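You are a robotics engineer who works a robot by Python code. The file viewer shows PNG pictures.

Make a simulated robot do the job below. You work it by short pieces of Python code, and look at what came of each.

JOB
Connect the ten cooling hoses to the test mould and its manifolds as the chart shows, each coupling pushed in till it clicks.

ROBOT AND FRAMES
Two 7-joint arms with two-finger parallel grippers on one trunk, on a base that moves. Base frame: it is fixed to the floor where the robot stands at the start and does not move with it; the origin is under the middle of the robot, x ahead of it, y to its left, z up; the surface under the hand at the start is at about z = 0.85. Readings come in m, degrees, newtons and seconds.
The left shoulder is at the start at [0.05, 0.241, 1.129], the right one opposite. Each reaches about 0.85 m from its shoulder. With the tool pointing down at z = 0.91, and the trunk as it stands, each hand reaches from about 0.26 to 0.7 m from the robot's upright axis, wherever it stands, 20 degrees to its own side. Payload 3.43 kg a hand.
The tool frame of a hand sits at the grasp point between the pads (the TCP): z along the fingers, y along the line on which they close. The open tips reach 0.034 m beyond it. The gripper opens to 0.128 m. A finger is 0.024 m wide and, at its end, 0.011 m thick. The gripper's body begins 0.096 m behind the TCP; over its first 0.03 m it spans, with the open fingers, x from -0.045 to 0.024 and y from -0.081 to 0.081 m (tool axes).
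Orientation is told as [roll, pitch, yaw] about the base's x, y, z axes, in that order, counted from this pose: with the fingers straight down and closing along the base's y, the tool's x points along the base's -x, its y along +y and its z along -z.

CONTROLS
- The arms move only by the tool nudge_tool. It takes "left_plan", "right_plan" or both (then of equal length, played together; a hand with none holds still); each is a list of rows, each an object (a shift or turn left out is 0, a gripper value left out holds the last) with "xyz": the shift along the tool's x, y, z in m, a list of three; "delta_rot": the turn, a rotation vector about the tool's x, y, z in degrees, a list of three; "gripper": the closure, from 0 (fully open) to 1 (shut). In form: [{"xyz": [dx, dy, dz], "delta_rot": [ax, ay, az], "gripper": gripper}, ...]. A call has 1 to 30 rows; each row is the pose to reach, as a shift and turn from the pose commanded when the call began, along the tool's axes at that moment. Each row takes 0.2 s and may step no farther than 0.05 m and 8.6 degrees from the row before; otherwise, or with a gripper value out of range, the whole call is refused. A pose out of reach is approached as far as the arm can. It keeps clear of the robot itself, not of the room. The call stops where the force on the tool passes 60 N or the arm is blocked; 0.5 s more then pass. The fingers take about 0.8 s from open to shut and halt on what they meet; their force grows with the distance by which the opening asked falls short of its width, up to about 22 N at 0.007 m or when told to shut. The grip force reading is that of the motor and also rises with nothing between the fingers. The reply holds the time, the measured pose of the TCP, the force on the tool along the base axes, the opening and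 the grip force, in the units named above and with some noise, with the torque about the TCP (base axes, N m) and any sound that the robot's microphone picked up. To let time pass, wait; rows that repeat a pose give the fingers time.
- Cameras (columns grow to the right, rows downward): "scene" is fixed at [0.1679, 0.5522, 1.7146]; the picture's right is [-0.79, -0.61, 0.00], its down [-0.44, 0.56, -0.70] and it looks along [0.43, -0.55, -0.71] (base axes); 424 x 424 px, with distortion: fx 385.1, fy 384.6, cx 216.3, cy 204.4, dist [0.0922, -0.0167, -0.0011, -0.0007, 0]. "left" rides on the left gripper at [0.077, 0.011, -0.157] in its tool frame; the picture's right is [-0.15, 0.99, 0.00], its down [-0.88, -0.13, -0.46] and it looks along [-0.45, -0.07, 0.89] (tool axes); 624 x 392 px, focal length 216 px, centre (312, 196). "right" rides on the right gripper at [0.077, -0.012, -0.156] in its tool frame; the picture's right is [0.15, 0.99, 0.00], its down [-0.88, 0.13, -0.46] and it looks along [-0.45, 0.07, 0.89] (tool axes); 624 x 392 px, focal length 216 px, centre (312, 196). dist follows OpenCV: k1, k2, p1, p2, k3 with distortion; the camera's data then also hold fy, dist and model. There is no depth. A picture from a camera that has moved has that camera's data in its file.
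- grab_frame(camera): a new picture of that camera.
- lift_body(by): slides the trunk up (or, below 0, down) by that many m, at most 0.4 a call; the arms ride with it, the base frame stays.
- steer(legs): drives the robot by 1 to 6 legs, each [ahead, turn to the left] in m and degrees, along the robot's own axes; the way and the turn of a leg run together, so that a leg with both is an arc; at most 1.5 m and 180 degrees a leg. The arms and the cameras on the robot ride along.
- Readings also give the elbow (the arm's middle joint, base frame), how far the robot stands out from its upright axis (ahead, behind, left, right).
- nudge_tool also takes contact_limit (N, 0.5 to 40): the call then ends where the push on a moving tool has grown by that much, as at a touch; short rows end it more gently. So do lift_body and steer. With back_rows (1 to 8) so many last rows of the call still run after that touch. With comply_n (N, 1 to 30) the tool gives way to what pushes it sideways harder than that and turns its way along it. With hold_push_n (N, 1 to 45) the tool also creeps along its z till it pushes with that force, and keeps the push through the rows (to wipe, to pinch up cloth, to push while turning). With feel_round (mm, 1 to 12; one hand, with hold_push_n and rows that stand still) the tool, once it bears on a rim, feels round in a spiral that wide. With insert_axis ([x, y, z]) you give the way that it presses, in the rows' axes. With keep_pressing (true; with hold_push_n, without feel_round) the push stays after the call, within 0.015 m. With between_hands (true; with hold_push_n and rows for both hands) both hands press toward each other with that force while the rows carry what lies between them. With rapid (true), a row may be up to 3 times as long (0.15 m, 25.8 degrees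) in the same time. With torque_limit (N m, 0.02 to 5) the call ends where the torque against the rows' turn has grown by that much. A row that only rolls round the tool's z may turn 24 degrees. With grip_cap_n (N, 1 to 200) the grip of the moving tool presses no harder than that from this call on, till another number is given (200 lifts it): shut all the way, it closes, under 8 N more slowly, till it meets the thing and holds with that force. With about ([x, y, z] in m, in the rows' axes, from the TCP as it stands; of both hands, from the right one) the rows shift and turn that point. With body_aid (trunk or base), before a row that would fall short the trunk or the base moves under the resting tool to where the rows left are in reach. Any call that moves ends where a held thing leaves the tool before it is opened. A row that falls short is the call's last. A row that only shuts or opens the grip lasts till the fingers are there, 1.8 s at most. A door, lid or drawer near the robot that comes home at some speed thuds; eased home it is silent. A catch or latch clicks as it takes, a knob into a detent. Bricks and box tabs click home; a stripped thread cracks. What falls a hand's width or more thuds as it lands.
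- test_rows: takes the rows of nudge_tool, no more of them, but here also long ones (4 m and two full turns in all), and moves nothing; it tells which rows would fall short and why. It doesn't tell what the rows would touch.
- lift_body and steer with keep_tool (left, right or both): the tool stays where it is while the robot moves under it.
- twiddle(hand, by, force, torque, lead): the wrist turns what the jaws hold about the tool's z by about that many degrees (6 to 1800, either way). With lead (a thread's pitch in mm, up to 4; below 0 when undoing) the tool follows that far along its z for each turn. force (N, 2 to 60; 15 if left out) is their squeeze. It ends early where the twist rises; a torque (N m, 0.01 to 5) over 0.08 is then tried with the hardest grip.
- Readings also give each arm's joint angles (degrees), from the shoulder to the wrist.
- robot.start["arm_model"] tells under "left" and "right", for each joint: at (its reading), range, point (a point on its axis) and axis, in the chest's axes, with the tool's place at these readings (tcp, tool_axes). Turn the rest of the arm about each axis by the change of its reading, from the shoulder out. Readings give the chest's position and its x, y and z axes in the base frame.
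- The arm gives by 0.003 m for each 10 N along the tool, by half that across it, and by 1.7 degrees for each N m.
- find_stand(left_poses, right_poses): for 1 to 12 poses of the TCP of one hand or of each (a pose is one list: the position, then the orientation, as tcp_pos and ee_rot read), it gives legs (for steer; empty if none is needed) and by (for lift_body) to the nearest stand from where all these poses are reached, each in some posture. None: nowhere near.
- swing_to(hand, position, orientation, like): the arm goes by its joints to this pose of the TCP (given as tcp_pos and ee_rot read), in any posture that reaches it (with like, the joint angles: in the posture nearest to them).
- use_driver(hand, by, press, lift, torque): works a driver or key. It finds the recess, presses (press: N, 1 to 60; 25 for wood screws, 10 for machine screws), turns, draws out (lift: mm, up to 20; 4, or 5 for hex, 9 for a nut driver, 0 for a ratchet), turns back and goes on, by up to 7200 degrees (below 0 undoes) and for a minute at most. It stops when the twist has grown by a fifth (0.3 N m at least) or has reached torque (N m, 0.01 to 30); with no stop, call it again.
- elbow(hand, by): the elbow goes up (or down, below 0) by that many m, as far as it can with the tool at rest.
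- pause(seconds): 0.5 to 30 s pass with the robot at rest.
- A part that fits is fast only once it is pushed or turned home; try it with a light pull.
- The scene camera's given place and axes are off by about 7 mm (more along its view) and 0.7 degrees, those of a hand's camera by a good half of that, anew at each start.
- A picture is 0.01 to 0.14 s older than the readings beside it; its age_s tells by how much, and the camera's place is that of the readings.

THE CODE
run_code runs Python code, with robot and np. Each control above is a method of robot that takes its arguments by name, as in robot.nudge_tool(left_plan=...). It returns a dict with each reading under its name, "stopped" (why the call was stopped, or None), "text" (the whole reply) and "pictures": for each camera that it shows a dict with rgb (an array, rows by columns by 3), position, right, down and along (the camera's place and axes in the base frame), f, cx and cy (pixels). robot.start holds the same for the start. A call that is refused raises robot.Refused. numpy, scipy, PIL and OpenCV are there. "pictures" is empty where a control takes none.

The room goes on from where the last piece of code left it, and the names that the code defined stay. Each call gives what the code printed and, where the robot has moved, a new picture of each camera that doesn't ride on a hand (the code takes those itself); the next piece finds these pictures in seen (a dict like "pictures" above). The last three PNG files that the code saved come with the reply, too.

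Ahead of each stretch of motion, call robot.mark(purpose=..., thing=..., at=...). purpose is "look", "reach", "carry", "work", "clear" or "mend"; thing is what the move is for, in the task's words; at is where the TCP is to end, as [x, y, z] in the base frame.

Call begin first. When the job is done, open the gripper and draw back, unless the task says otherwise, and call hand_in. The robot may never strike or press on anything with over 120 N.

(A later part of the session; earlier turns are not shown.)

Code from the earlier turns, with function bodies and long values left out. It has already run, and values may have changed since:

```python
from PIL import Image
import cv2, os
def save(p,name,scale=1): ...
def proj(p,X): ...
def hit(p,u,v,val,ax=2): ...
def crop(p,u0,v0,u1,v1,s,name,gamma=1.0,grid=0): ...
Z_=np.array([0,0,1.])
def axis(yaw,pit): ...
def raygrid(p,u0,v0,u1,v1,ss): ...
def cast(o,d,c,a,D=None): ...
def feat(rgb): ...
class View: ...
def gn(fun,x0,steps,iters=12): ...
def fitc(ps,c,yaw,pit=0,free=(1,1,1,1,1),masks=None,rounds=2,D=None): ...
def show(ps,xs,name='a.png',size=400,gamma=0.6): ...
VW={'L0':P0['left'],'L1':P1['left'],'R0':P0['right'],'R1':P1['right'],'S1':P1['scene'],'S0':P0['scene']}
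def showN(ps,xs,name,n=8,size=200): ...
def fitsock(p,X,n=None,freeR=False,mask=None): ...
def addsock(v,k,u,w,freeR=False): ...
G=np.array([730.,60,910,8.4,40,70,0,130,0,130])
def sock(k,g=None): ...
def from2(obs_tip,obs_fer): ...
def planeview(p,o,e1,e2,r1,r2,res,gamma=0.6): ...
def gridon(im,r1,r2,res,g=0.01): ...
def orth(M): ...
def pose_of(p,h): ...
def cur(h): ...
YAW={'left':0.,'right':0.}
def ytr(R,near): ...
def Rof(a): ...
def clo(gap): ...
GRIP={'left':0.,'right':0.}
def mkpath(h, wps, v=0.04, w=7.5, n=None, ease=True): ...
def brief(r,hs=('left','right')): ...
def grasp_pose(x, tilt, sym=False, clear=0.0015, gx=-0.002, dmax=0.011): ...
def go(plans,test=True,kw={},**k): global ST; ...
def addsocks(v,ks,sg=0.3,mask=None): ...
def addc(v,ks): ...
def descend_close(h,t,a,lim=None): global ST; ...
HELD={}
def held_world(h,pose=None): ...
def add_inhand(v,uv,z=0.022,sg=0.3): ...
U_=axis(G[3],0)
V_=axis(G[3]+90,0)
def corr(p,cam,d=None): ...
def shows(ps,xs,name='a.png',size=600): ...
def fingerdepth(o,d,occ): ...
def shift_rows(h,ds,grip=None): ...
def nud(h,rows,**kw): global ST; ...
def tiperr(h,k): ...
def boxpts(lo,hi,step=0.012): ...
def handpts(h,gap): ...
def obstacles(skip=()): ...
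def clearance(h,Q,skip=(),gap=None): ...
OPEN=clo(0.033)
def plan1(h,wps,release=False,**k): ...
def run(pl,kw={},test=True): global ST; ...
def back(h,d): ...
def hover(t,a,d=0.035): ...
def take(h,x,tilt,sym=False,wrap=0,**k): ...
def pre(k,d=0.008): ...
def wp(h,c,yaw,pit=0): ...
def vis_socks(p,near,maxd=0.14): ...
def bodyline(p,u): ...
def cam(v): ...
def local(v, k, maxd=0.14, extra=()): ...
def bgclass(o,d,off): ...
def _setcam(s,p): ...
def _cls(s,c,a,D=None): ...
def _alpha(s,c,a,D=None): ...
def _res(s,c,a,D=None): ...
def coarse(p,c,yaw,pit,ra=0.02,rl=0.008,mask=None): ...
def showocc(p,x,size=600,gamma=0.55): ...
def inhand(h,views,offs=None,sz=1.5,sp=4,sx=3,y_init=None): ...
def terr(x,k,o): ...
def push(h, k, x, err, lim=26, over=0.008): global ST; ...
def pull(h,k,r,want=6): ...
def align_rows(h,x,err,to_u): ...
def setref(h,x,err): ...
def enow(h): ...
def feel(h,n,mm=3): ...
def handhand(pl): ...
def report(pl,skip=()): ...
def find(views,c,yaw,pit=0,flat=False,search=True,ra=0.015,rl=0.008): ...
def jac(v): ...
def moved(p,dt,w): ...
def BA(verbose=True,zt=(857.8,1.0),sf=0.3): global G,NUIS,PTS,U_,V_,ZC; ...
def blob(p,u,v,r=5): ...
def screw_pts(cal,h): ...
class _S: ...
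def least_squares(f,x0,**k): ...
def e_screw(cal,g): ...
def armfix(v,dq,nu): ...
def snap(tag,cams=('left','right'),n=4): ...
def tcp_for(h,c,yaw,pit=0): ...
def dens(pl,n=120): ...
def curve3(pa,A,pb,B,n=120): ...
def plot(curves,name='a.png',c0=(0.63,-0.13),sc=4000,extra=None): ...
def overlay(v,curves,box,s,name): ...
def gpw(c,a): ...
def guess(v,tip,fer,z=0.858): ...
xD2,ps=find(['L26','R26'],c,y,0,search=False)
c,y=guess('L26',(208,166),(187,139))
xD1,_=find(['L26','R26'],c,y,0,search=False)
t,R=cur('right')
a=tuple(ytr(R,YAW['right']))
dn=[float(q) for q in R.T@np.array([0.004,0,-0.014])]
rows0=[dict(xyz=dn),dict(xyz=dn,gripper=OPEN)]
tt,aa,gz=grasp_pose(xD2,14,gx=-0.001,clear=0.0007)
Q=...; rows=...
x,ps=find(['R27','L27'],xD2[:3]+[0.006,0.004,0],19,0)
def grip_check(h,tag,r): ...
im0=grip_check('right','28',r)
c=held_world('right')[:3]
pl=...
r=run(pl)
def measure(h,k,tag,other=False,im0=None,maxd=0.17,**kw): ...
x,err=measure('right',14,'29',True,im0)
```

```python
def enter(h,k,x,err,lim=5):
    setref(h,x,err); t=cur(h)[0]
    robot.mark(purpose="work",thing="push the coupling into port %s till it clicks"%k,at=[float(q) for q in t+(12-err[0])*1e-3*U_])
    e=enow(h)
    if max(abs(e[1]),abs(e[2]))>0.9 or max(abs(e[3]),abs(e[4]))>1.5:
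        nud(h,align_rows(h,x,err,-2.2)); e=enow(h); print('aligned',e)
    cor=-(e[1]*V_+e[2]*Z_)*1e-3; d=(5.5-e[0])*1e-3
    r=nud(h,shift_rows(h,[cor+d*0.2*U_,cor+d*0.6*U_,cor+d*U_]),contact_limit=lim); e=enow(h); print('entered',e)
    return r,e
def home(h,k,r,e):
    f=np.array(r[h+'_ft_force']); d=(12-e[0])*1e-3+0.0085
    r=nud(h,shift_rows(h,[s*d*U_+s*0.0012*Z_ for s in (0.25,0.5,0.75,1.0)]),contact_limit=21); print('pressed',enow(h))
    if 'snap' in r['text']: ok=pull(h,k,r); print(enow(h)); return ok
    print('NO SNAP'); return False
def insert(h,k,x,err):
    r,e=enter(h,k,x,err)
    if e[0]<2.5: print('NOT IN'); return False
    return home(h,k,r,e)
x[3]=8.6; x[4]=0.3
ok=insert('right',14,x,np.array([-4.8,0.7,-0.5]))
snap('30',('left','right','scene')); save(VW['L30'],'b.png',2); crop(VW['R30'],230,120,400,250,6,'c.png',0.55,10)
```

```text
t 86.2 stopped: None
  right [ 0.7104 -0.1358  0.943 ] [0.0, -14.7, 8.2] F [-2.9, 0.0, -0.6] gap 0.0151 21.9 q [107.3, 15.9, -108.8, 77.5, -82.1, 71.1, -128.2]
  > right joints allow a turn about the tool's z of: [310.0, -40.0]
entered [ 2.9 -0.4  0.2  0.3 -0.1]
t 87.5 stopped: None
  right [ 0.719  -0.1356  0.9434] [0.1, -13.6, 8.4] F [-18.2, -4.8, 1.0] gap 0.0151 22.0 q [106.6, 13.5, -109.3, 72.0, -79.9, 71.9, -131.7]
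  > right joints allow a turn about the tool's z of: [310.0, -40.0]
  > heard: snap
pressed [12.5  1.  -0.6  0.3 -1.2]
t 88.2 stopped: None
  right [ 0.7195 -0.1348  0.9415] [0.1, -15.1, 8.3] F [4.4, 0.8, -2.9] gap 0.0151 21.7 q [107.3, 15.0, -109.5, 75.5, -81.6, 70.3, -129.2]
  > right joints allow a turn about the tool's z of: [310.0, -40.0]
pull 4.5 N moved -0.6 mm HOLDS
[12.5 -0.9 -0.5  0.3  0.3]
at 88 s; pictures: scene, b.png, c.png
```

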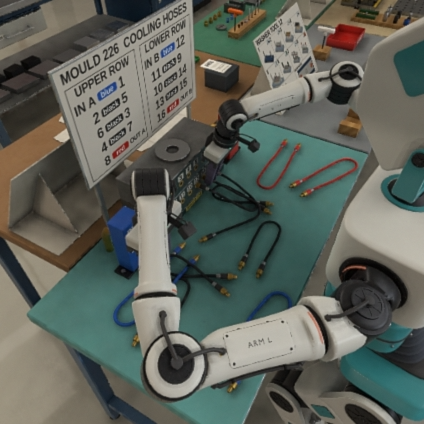

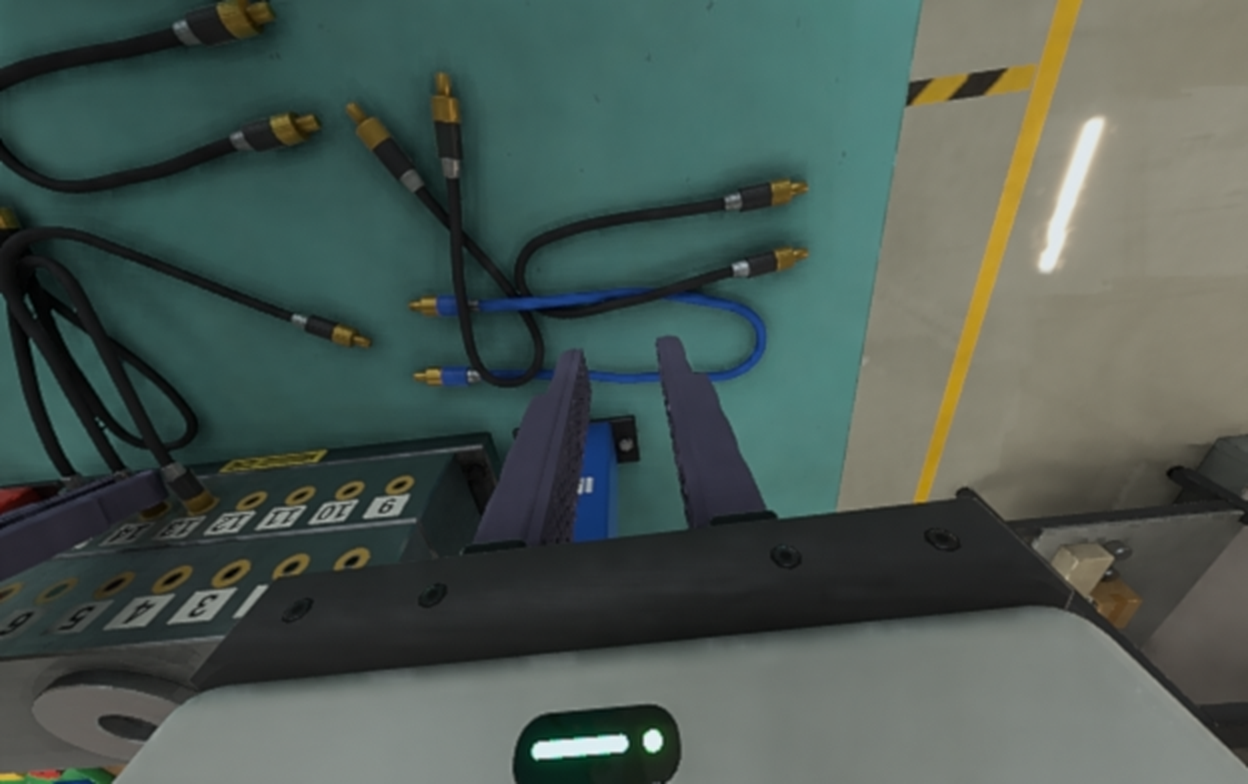

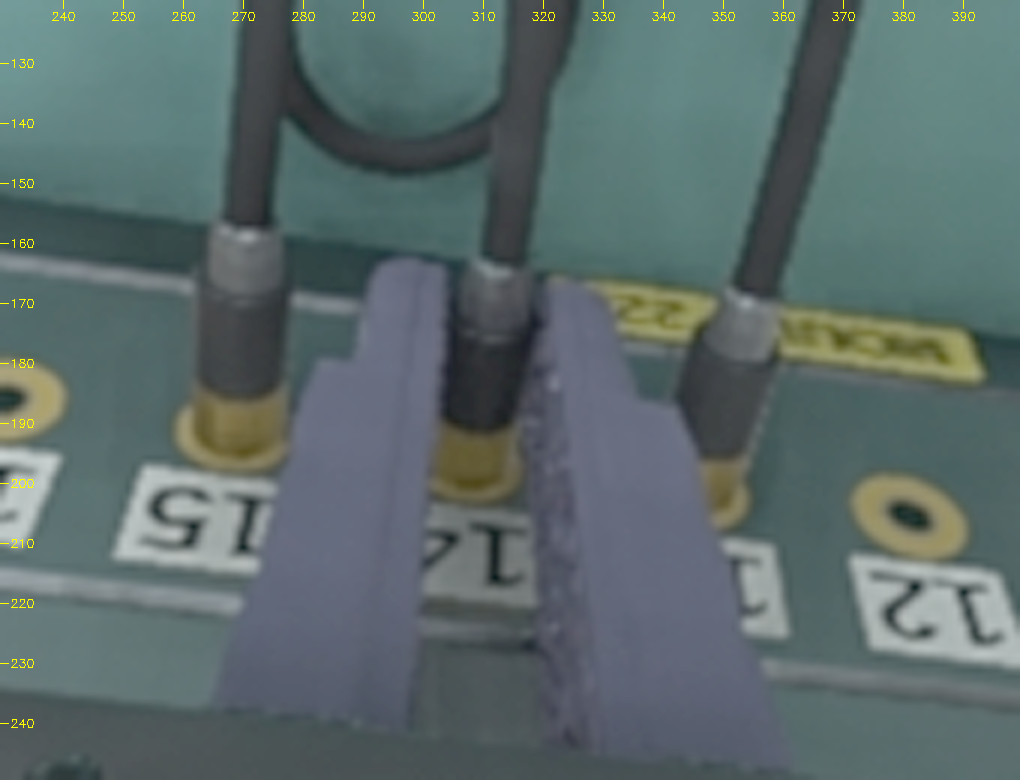

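```python
c,y=guess('L30',(185,171.5),(150,160.5)); xD1,ps=find(['L30','R29'],c,y,0,search=False); shows(ps,[xD1]*2,size=400)
tt,aa,gz=grasp_pose(xD1,14,gx=-0.001,clear=0.0007); print(tt,aa,gz)
OPEN=clo(0.031)
pl={'right':plan1('right',[back('right',0.036),([0.68,-0.19,1.0],(2,12),None),([0.60,-0.31,1.02],(-20,5),None)],release=True),
    'left':plan1('left',[([0.575,0.10,1.0],(35,9),None),(hover(tt,aa,0.04),aa,OPEN)],n=11)}
report(pl,(14,))
robot.mark(purpose="reach",thing="second coupling of the black hose, for port 10",at=[float(q) for q in tt])
r=run(pl)
snap('31',('left','right','scene')); save(VW['R31'],'b.png',2); save(VW['L31'],'c.png',2)
x,ps=find(['L31','R31','L30'],xD1[:3],xD1[3],0,search=False); shows(ps,[x]*3,size=400)
```

```text
found [ 0.6131  0.0101  0.8601 66.8775 -1.6235] 0.006
[0.6101 0.0032 0.8859] (np.float64(66.87747980627245), 14) 0.02689999999999998
right 9 ['finger-c15 7mm@0', 'finger-c13 8mm@0', 'finger-mould 14mm@0', 'body-mould 32mm@0', 'finger-plate 55mm@0']
left 11 ['body-mould 43mm@10', 'finger-c13 88mm@10', 'finger-mould 91mm@10', 'finger-plate 91mm@10', 'body-c13 95mm@10']
hands 97mm@10
t 91.8 stopped: None
  right [ 0.5975 -0.3108  1.023 ] [0.0, -4.9, -20.1] F [-0.9, 0.0, -0.1] gap 0.0311 0.0 q [123.0, 46.0, -110.1, 101.8, -71.8, 88.4, -108.0]
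  left [ 0.6068 -0.0072  0.9239] [0.4, -13.9, 66.8] F [-0.1, 0.5, -1.1] gap 0.0308 0.1 q [94.9, 14.8, -92.2, 89.3, -93.7, 100.1, -39.7]
  > left joints allow a turn about the tool's z of: [130.0, -210.0]
  > right joints allow a turn about the tool's z of: [290.0, -60.0]
found [ 0.6151  0.0095  0.858  70.103   2.0762] 0.0054
at 92 s; pictures: scene, b.png, c.png, a.png
```

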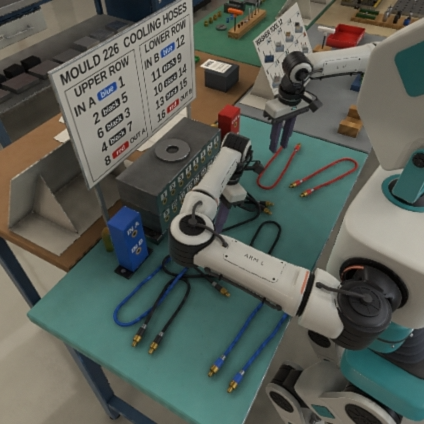

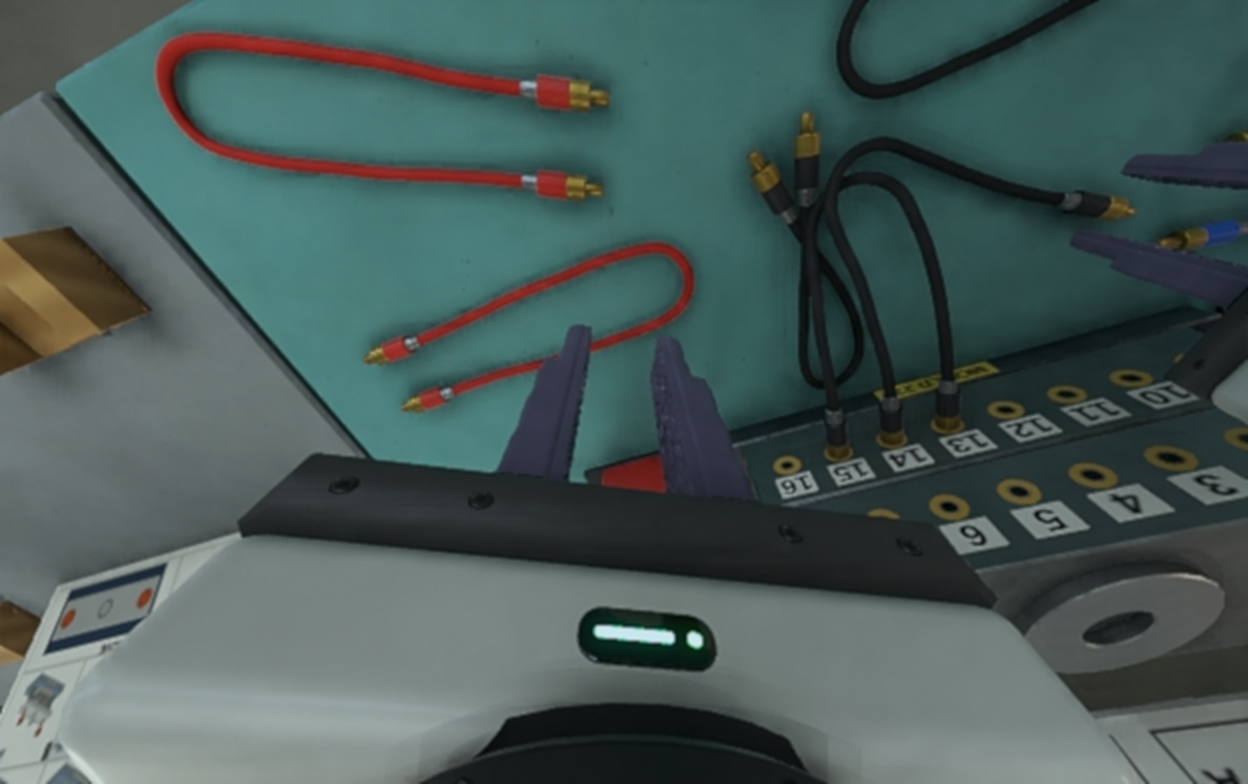

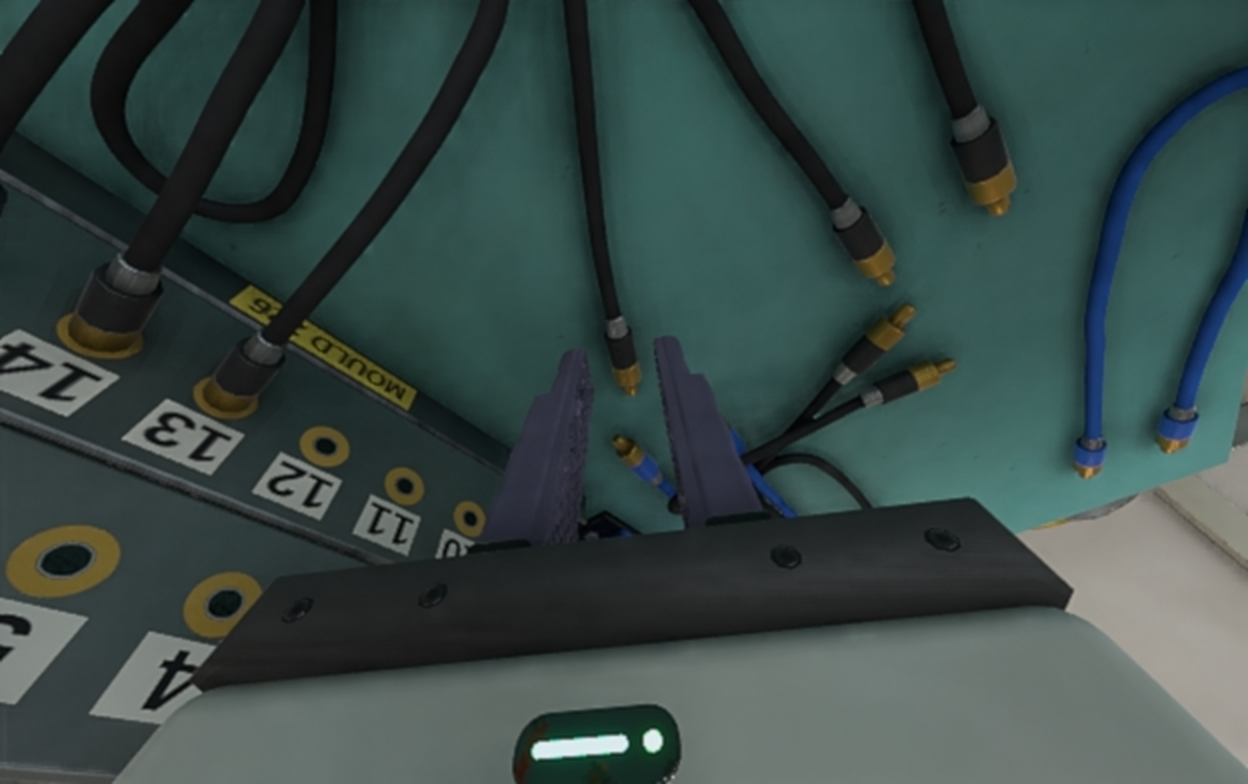

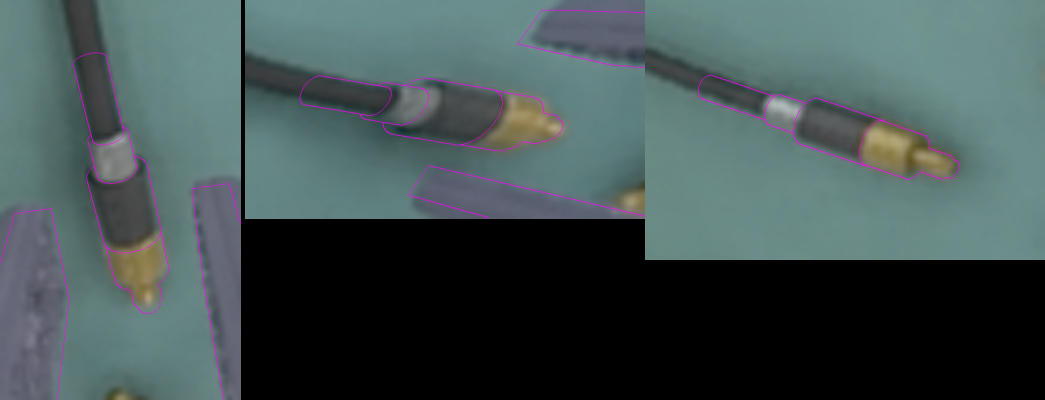

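```python
ZF=0.8579
def flat(v,x,search=False,**k):
    x,ps=find([v],np.r_[x[:2],ZF],x[3],0,flat=True,search=search,**k); return x
def grip_check(h,tag,r):
    assert 0.0135<r[h+'_finger_gap']<0.0165, 'bad grip'
    v=h[0].upper()+tag; snap(tag,(h,)); y,xx,ps=inhand(h,[v],sz=0.2,sp=0.5); HELD[h]=(np.array([y[0],0,y[2]]),y[3],HELD[h][2]); GREF[h]=v; return showocc(ps[0],xx,500)
GREF={}
def slip(h,v):
    # shift of the sleeve and ferrule in the hand camera since the grasp, px
    a=VW[GREF[h]]; b=VW[v]; t,R=pose_of(a,h); g,pa,sym=HELD[h]; s=1 if sym else -1; al=R@np.array([s*np.cos(np.radians(pa)),0,np.sin(np.radians(pa))]); p=cam(GREF[h]); out=[]
    for off in (-0.012,0.011):
        u,w=proj(p,t+R@g+off*al+0.006*np.cross(al,R[:,1])*(1 if np.cross(al,R[:,1])@R[:,2]<0 else -1))[0].round().astype(int)
        T=feat(a['rgb'][w-5:w+6,u-3:u+4]).astype(np.float32); I=feat(b['rgb'][w-13:w+14,u-5:u+6]).astype(np.float32)
        m=cv2.matchTemplate(I,T,cv2.TM_CCOEFF_NORMED); i,j=np.unravel_index(m.argmax(),m.shape); d=0
        if 0<i<m.shape[0]-1: d=0.5*(m[i-1,j]-m[i+1,j])/(m[i-1,j]-2*m[i,j]+m[i+1,j])
        out.append(round(float(i-8+d),2))
    return out
def measure(h,k,tag,other=False,im0=None,maxd=0.17,**kw):
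    snap(tag); v=h[0].upper()+tag; vo=('R' if h=='left' else 'L')+tag
    o=local(v,k,maxd); print('slip px',slip(h,v)); x0=held_world(h); e0=terr(x0,k,o); print('as grasped',x0,e0.round(1))
    y,x,ps=inhand(h,[v],[o],**{**dict(sz=0.3,sp=1),**kw}); err=terr(x,k,o); print('own view',x,err.round(1))
    ims=[showocc(ps[0],x,500)]
    if other:
        y,x2,ps=inhand(h,[v,vo],[o,local(vo,k,maxd)],sz=1.0,sp=3); print('two views',x2,terr(x2,k,o).round(1)); ims+=[showocc(ps[1],x2,500)]
    Image.fromarray(np.hstack(([im0] if im0 is not None else [])+ims)).save('a.png'); setref(h,x,err); return x,err
def local(v,k,maxd=0.14,extra=()):
    p=cam(v); D=[]
    for j in list(vis_socks(p,k,maxd))+list(extra):
        Xc,uv,e,_=fitsock(p,sock(j)); d=Xc-sock(j)
        if e<0.0135 and np.linalg.norm(d)<0.004: D.append((j,d@V_*1e3,d[2]*1e3,e,(sock(j)-sock(k))@V_*1e3))
    print(v,' '.join('%s:(%.1f,%.1f)'%(j,a,b) for j,a,b,e,_ in D))
    if not D: return np.zeros(3)
    A=np.array([d[1:] for d in D]); w=1/(1+(A[:,3]/60)**2); X=np.stack([np.ones(len(A)),A[:,3]/100],1)
    co=np.linalg.solve((X*w[:,None]).T@X+np.diag([1e-6,0.2]),(X*w[:,None]).T@A[:,:2])[0]
    return (co[0]*V_+co[1]*Z_)*1e-3
x=flat('L31',x)
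r=take('left',x,14,clear=0.0007); im0=grip_check('left','32',r)
c=held_world('left')[:3]
pl={'left':plan1('left',[wp('left',c+[0.012,0.003,0.035],58),wp('left',pre(10,0.022)+[0,0,0.0],18),wp('left',pre(10,0.005),G[3])],v=0.028,w=7)}; report(pl)
robot.mark(purpose="carry",thing="black hose coupling to port 10",at=[float(q) for q in pl['left'][1][-1][:3]])
r=run(pl)
x,err=measure('left',10,'33',True,im0); save(VW['L33'],'b.png',2)
```

```text
found [ 0.615   0.0084  0.8579 69.6648  0.    ] 0.0047
t 93.3 stopped: None
  left [0.6124 0.0033 0.886 ] [-0.2, -13.9, 70.3] F [-0.8, 0.1, 0.6] gap 0.015 22.0 q [91.5, 15.8, -94.7, 88.8, -97.1, 96.7, -37.4]
  > left joints allow a turn about the tool's z of: [130.0, -210.0]
in tool [ 0.0001 -0.0013  0.0291] [-0.9703 -0.0061  0.242 ]
(array([0.0001, 0.    , 0.0291]), np.float64(14.004153961180622), False)
in hand [-0.7 -0.2 29.2] [14.   0.3] was [ 0.1  0.  29.1] 14.0 0.0068
left 10 ['finger-mould 27mm@9', 'body-mould 28mm@9', 'finger-plate 42mm@9', 'body-in 63mm@9', 'body-c13 72mm@0']
hands 107mm@0
t 95.7 stopped: None
  left [0.6798 0.0217 0.9427] [0.0, -14.3, 8.1] F [0.6, 0.1, -0.1] gap 0.015 21.8 q [96.1, 24.3, -91.0, 87.8, -98.1, 87.2, -108.4]
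  > left joints allow a turn about the tool's z of: [60.0, -280.0]
L33 12:(0.5,-0.5)
slip px [0.42, 0.25]
as grasped [0.6873 0.0239 0.9149 8.1034 0.3878] [-4.2  1.   0.6]
in hand [-1.2 -0.3 29.2] [15.2  0.1] was [-0.7  0.  29.2] 14.0 0.0069
own view [ 0.6878  0.0237  0.915   8.203  -0.7872] [-3.7  0.7 -0. ]
R33 3:(-0.7,1.3) 4:(-0.4,1.3) 5:(-0.3,1.1) 10:(-0.7,1.6) 11:(-0.6,1.4) 12:(-0.4,1.3)
in hand [-1.4 -0.3 29.2] [14.9 -0. ] was [-0.7  0.  29.2] 14.0 0.0069
two views [ 0.688   0.0237  0.915   8.0763 -0.4932] [-3.5  0.6  0.2]
at 96 s; pictures: scene, a.png, b.png
```

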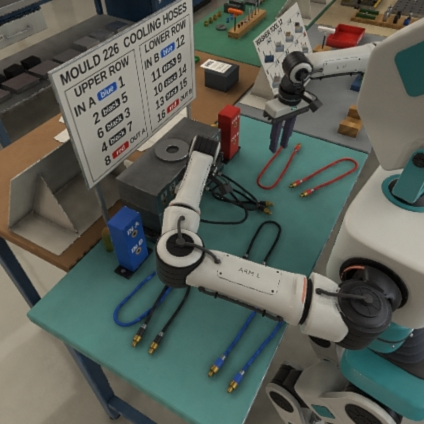

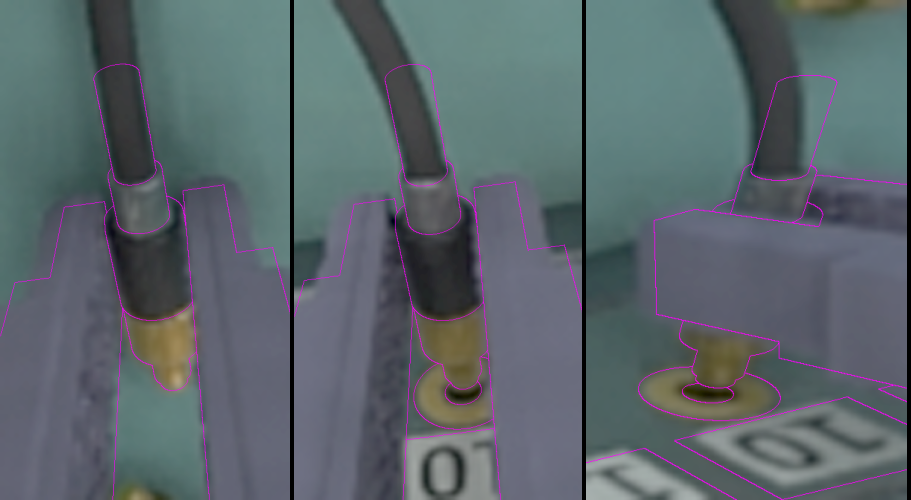

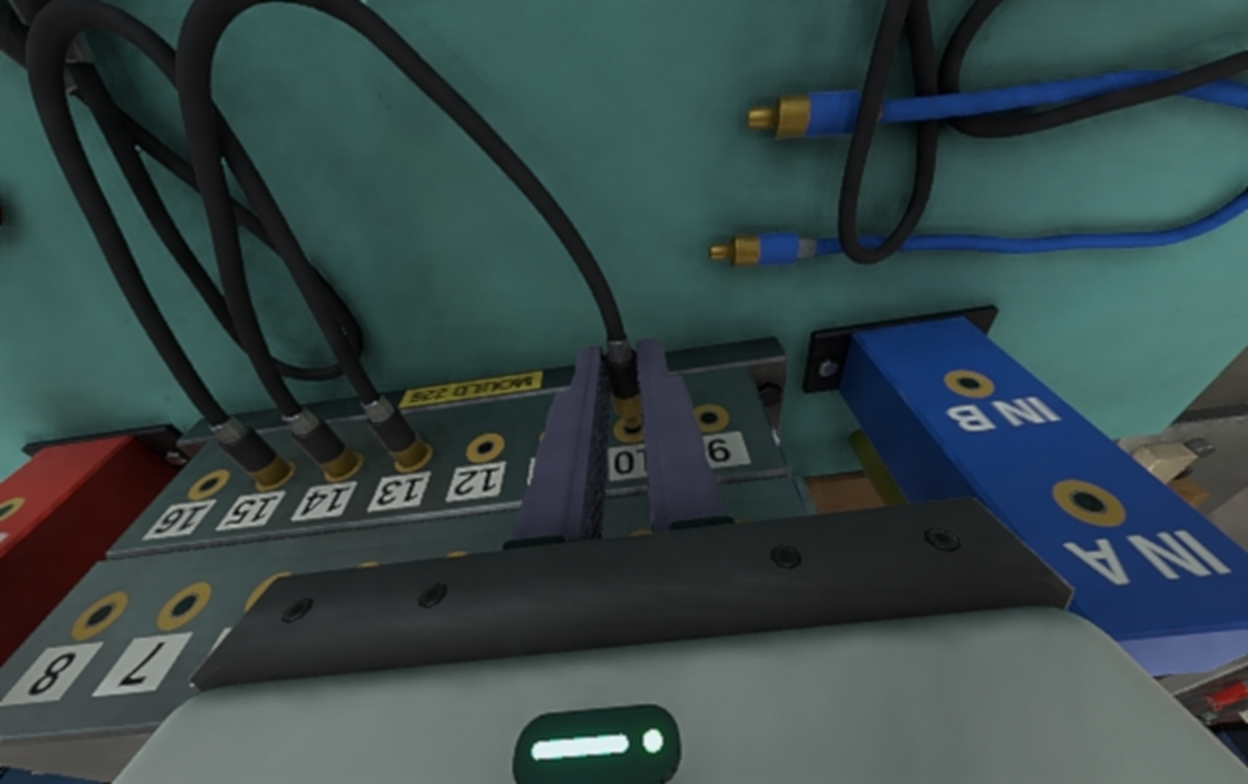

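```python
ok=insert('left',10,x,np.array([-3.7,0.7,0.2]))
snap('34',('left','right','scene')); save(VW['L34'],'b.png',2); save(VW['R34'],'c.png',2)
```

```text
t 96.7 stopped: None
  left [0.6882 0.0224 0.9425] [0.1, -14.1, 8.2] F [-5.3, 0.0, -0.6] gap 0.015 22.2 q [96.0, 23.3, -91.0, 85.1, -97.7, 87.2, -110.0]
  > left joints allow a turn about the tool's z of: [60.0, -290.0]
entered [ 3.8 -0.7  0.  -0.1 -1.2]
t 97.8 stopped: None
  left [0.6965 0.0218 0.9445] [0.4, -12.8, 8.1] F [-19.3, 1.1, 0.7] gap 0.015 21.7 q [95.8, 21.8, -90.9, 80.7, -96.8, 87.5, -113.1]
  > left joints allow a turn about the tool's z of: [50.0, -290.0]
  > heard: snap
pressed [12.4 -1.1 -0.2 -0.2 -2.3]
t 98.5 stopped: None
  left [0.6947 0.0242 0.9436] [0.1, -14.2, 8.4] F [3.4, 1.5, -4.2] gap 0.015 21.7 q [95.9, 22.8, -91.0, 83.3, -98.0, 86.9, -111.1]
  > left joints allow a turn about the tool's z of: [60.0, -290.0]
pull 3.6 N moved -1.4 mm HOLDS
[11.7 -0.8 -0.2  0.  -1. ]
at 99 s; pictures: scene, b.png, c.png
```

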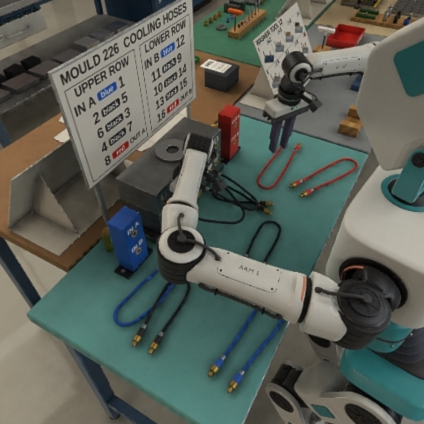

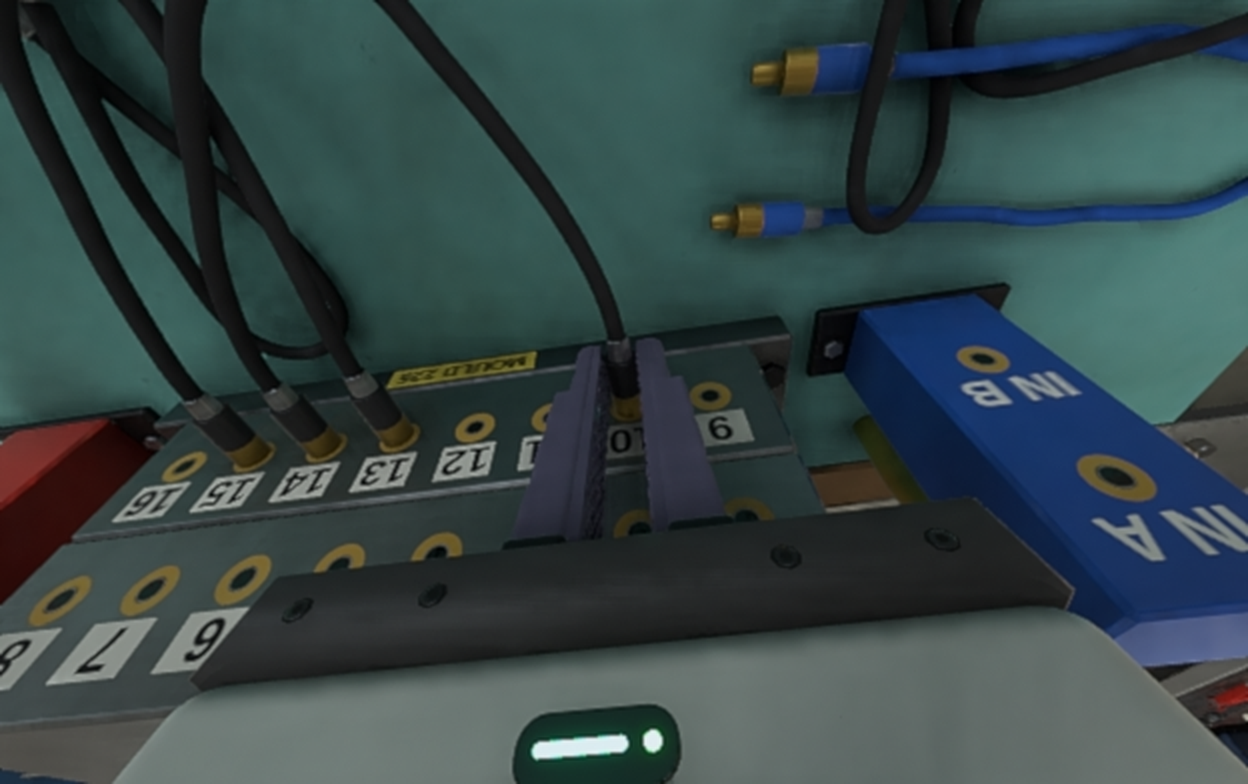

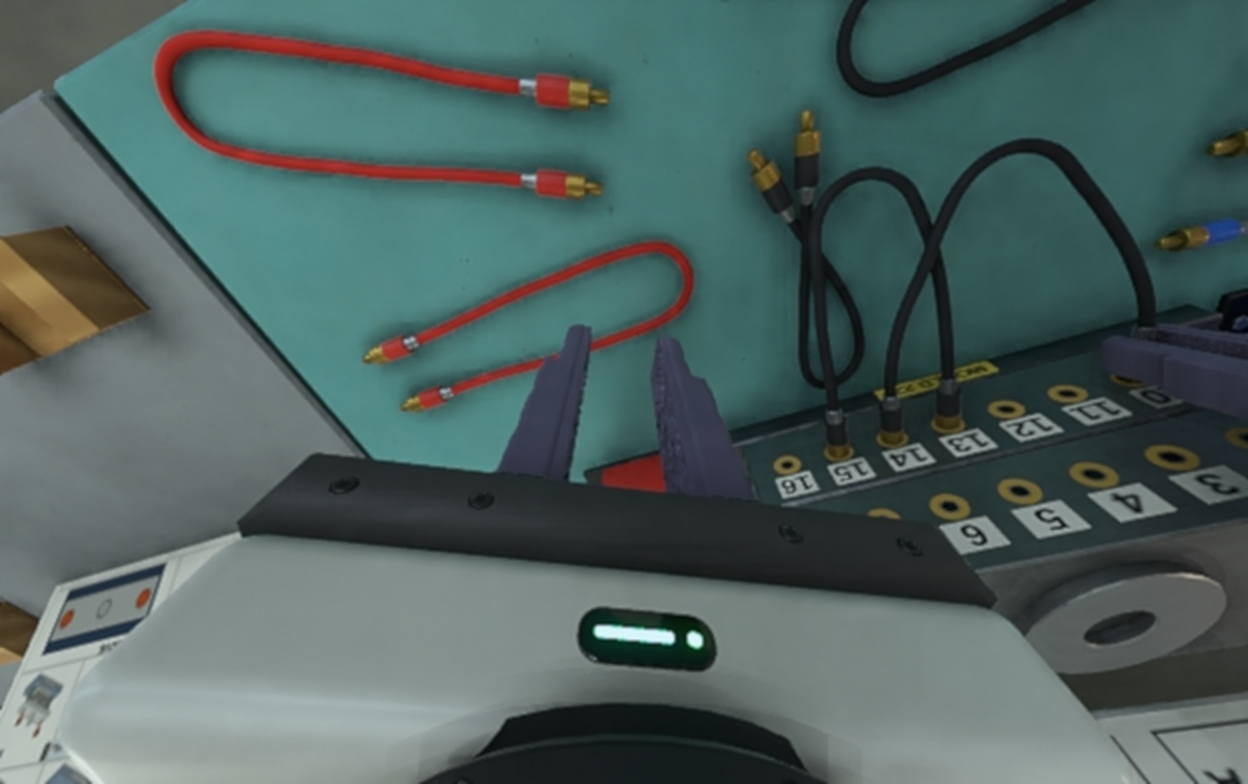

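```python
xA1=flat('L30',np.r_[PTS['A1'],177,0]); xA2=flat('L30',np.r_[PTS['A2'],-145,0])
tt,aa,gz=grasp_pose(xA1,14,gx=-0.001,clear=0.0007); print(tt,aa,gz)
pl={'left':plan1('left',[back('left',0.036),([0.63,0.045,0.995],(40,12),None),([0.54,0.11,0.975],(130,12),None),(hover(tt,aa,0.04),aa,None)],release=True,w=8)}
report(pl,(10,))
robot.mark(purpose="reach",thing="coupling of the black hose for port 11",at=[float(q) for q in tt])
r=run(pl)
snap('35',('left','right','scene')); save(VW['L35'],'c.png',2)
x,ps=find(['L35','L30'],xA1[:3],xA1[3],0,search=False); x2=flat('L35',x); shows(ps+[ps[0]],[x,x,x2],size=400)
```

```text
found [  0.4885   0.1266   0.8579 176.096    0.    ] 0.0044
found [   0.4997    0.0909    0.8579 -144.4444    0.    ] 0.0044
[0.4965 0.1261 0.8859] (np.float64(176.09602147376083), 14) 0.029099999999999966
left 24 ['finger-mould 16mm@0', 'body-mould 34mm@0', 'finger-plate 58mm@0', 'cam-mould 64mm@20', 'cam-in 64mm@22']
hands 152mm@9
t 105.0 stopped: None
  left [0.5047 0.1258 0.9262] [0.2, -14.1, 176.1] F [-0.1, -0.5, -0.3] gap 0.0309 0.2 q [106.9, 46.0, -106.5, 109.5, -68.4, 89.9, 56.3]
  > left joints allow a turn about the tool's z of: [230.0, -120.0]
found [  0.4891   0.1282   0.8619 178.3555  -5.9141] 0.0057
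found [  0.4898   0.1292   0.8579 177.2125   0.    ] 0.0046
at 105 s; pictures: scene, c.png, a.png
```

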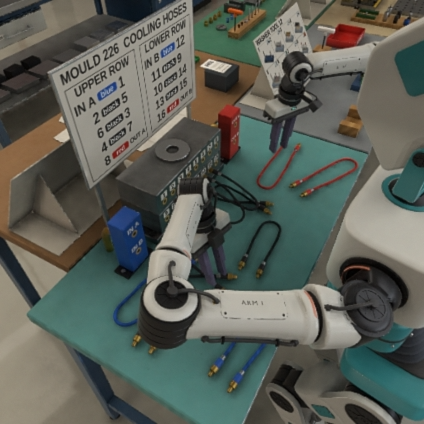

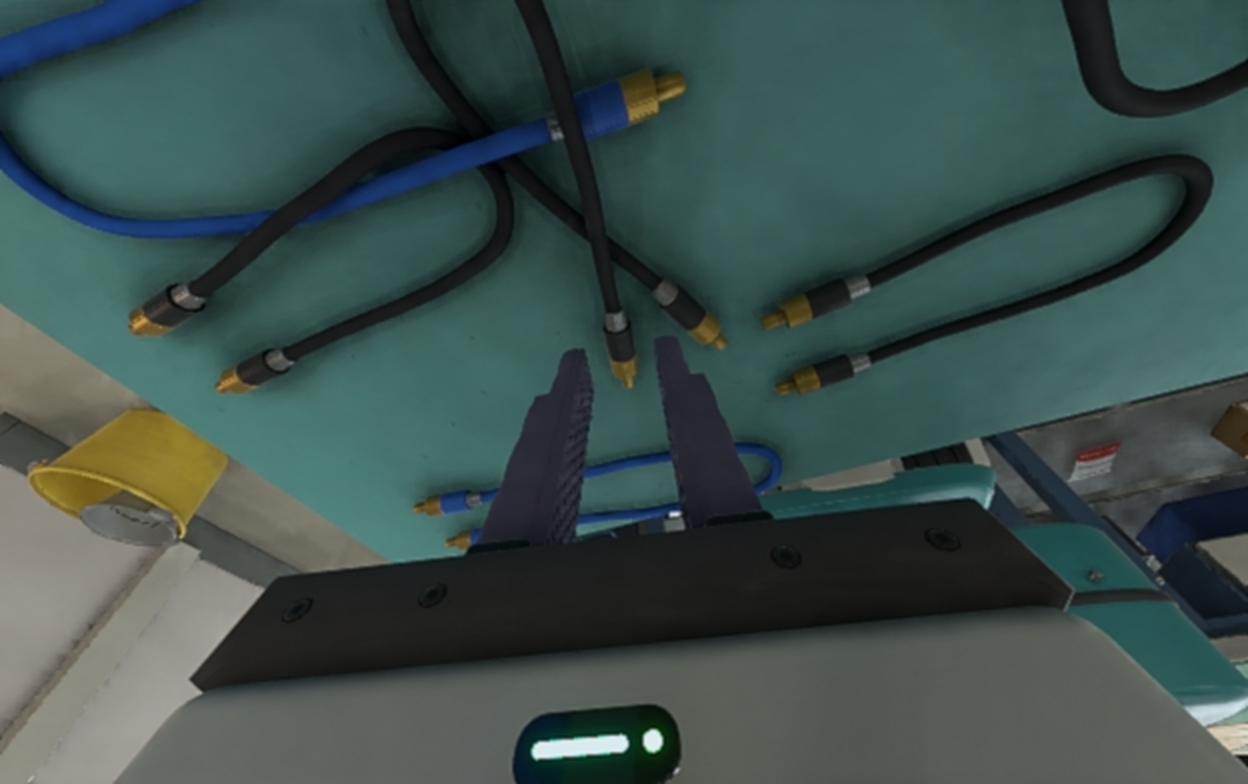

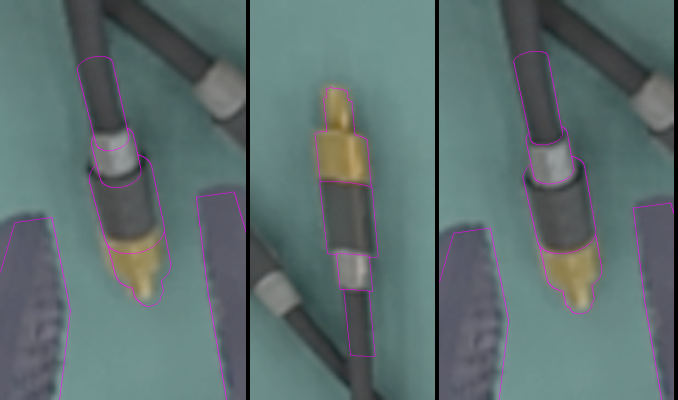

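```python
x,_=find(['L35'],np.r_[x2[:2],0.8584],x2[3],-1.5,flat=True,search=False)
r=take('left',x,14,clear=0.0007); im0=grip_check('left','36',r)
c=held_world('left')[:3]
pl={'left':plan1('left',[wp('left',[0.495,0.115,0.92],172),wp('left',[0.52,0.095,0.985],145),wp('left',[0.565,0.085,1.0],105)],v=0.03,w=7)}; report(pl)
robot.mark(purpose="carry",thing="black hose coupling to port 11",at=[float(q) for q in tcp_for('left',pre(11),G[3])[0]])
r=run(pl)
snap('37',('left','right','scene'),n=2); save(VW['L37'],'b.png',2); save(VW['R37'],'c.png',2); crop(VW['S37'],110,170,290,360,5,'a.png',0.6,10)
```

```text
found [  0.49     0.1292   0.8584 177.0278  -1.5   ] 0.0045
t 106.7 stopped: None
  left [0.4979 0.1281 0.8865] [-0.2, -13.8, 177.0] F [-0.4, -1.2, -0.5] gap 0.0153 21.9 q [102.8, 46.9, -108.7, 112.0, -73.4, 85.5, 58.4]
  > left joints allow a turn about the tool's z of: [230.0, -120.0]
in tool [-0.0008 -0.0012  0.0295] [-0.9641  0.0022  0.2656]
(array([-0.0008,  0.    ,  0.0295]), np.float64(15.404710519425256), False)
in hand [-1.  -0.2 29.5] [15.6  0.1] was [-0.8  0.  29.5] 15.4 0.0075
left 13 ['cam-in 66mm@0', 'cam-mould 67mm@0', 'body-mould 98mm@12', 'cam-c10 107mm@0', 'body-in 113mm@0']
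hands 141mm@12
t 109.7 stopped: None
  left [0.5661 0.0776 1.0276] [-0.1, -15.6, 104.8] F [0.8, 0.9, -0.5] gap 0.0153 21.9 q [119.1, 25.3, -105.4, 94.0, -67.1, 101.7, -11.1]
  > left joints allow a turn about the tool's z of: [160.0, -200.0]
at 110 s; pictures: scene, b.png, c.png, a.png
```

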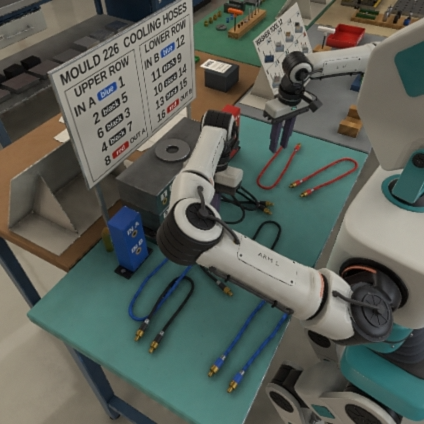

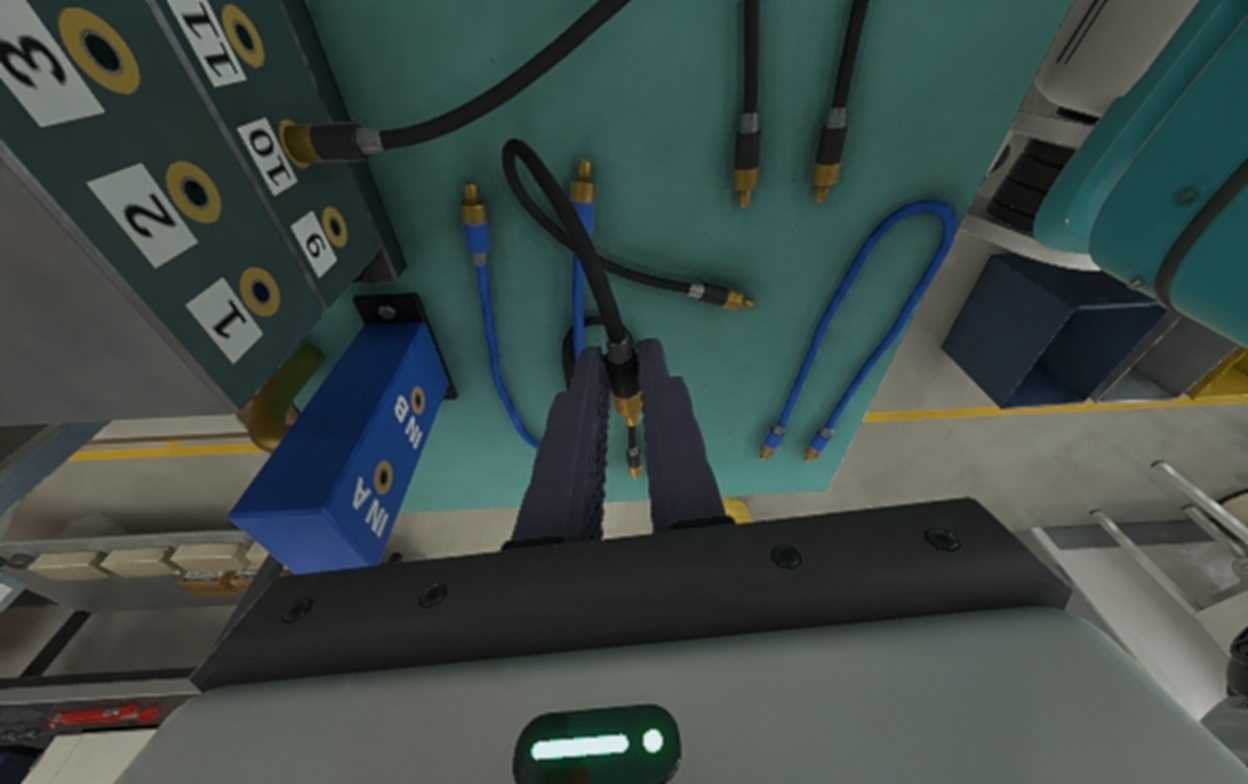

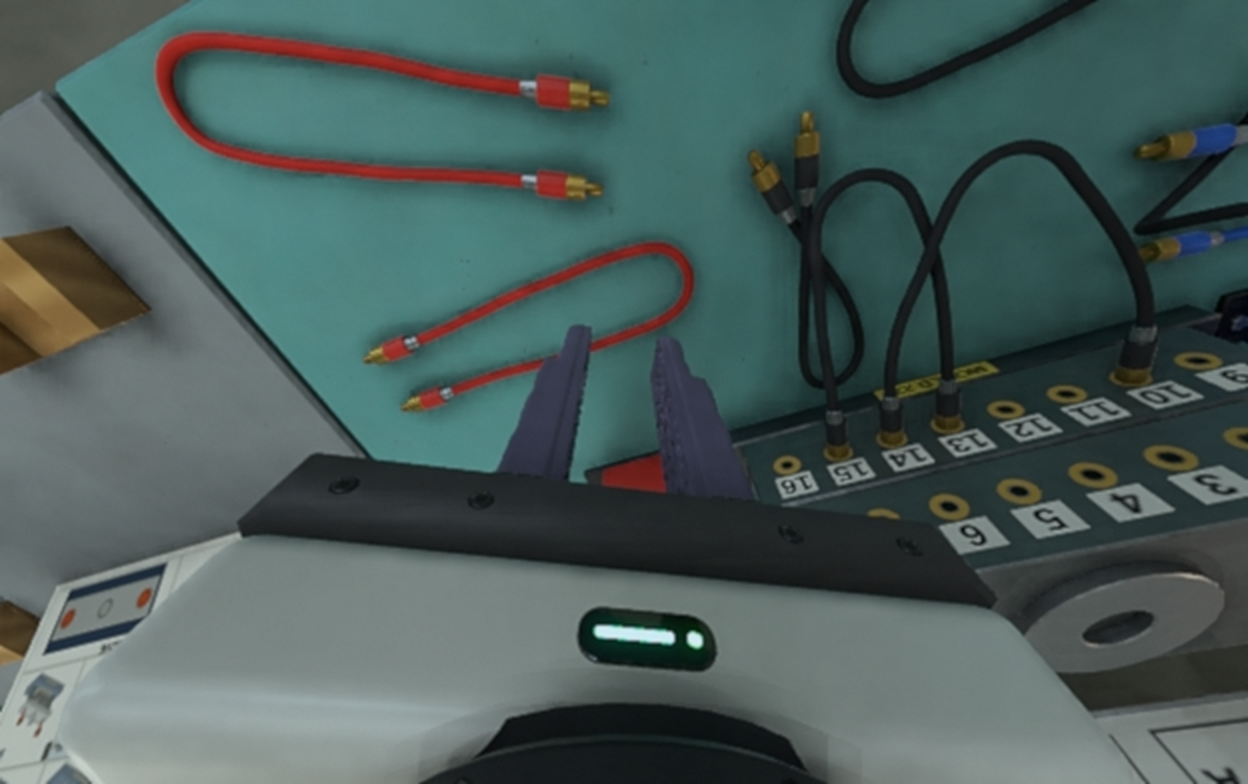

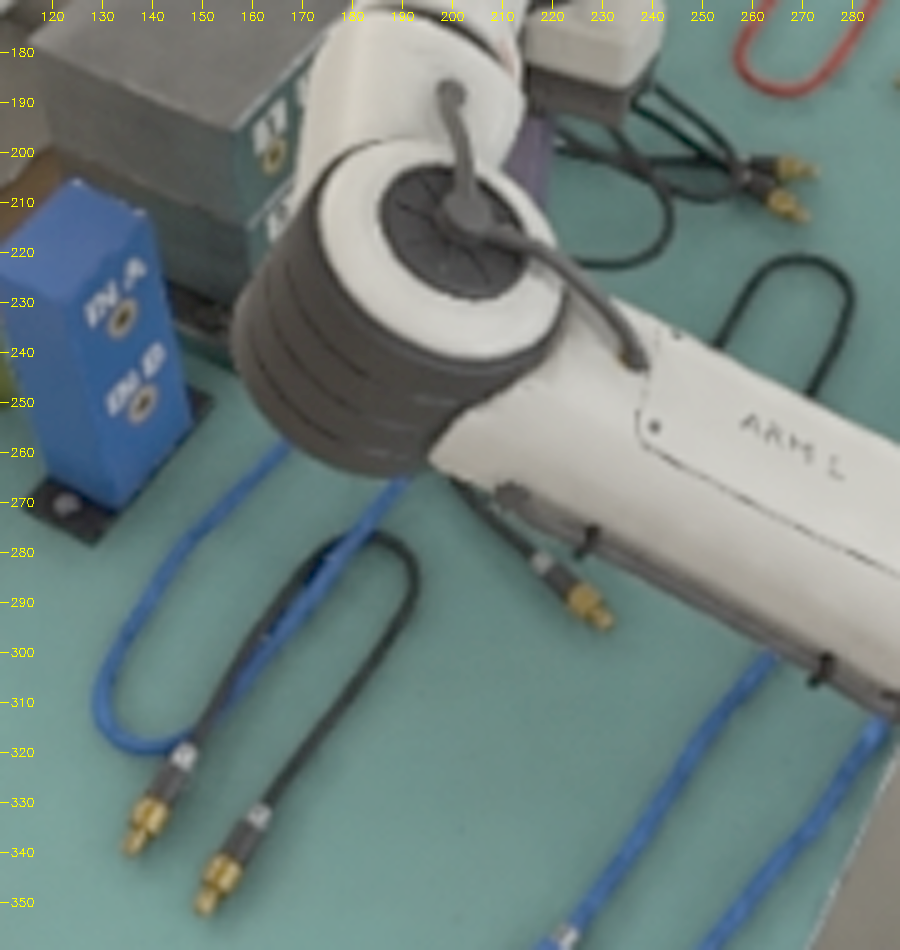

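```python
pl={'left':plan1('left',[wp('left',[0.59,0.03,1.005],70),wp('left',[0.635,-0.015,0.985],28)],v=0.03,w=7)}; report(pl)
r=run(pl)
snap('38',('left','right','scene'),n=2); save(VW['L38'],'b.png',2); save(VW['R38'],'c.png',2); crop(VW['S38'],110,170,290,360,5,'a.png',0.6,10)
```

```text
left 12 ['finger-c10 72mm@11', 'finger-mould 79mm@11', 'finger-c13 96mm@11', 'body-mould 99mm@11', 'finger-c14 126mm@11']
hands 97mm@5
t 112.7 stopped: None
  left [ 0.6262 -0.0182  1.0132] [-0.5, -15.3, 28.4] F [-0.2, -0.2, -0.3] gap 0.0153 21.7 q [112.7, 16.6, -98.7, 91.0, -83.4, 90.4, -79.3]
  > left joints allow a turn about the tool's z of: [90.0, -270.0]
at 113 s; pictures: scene, b.png, c.png, a.png
```

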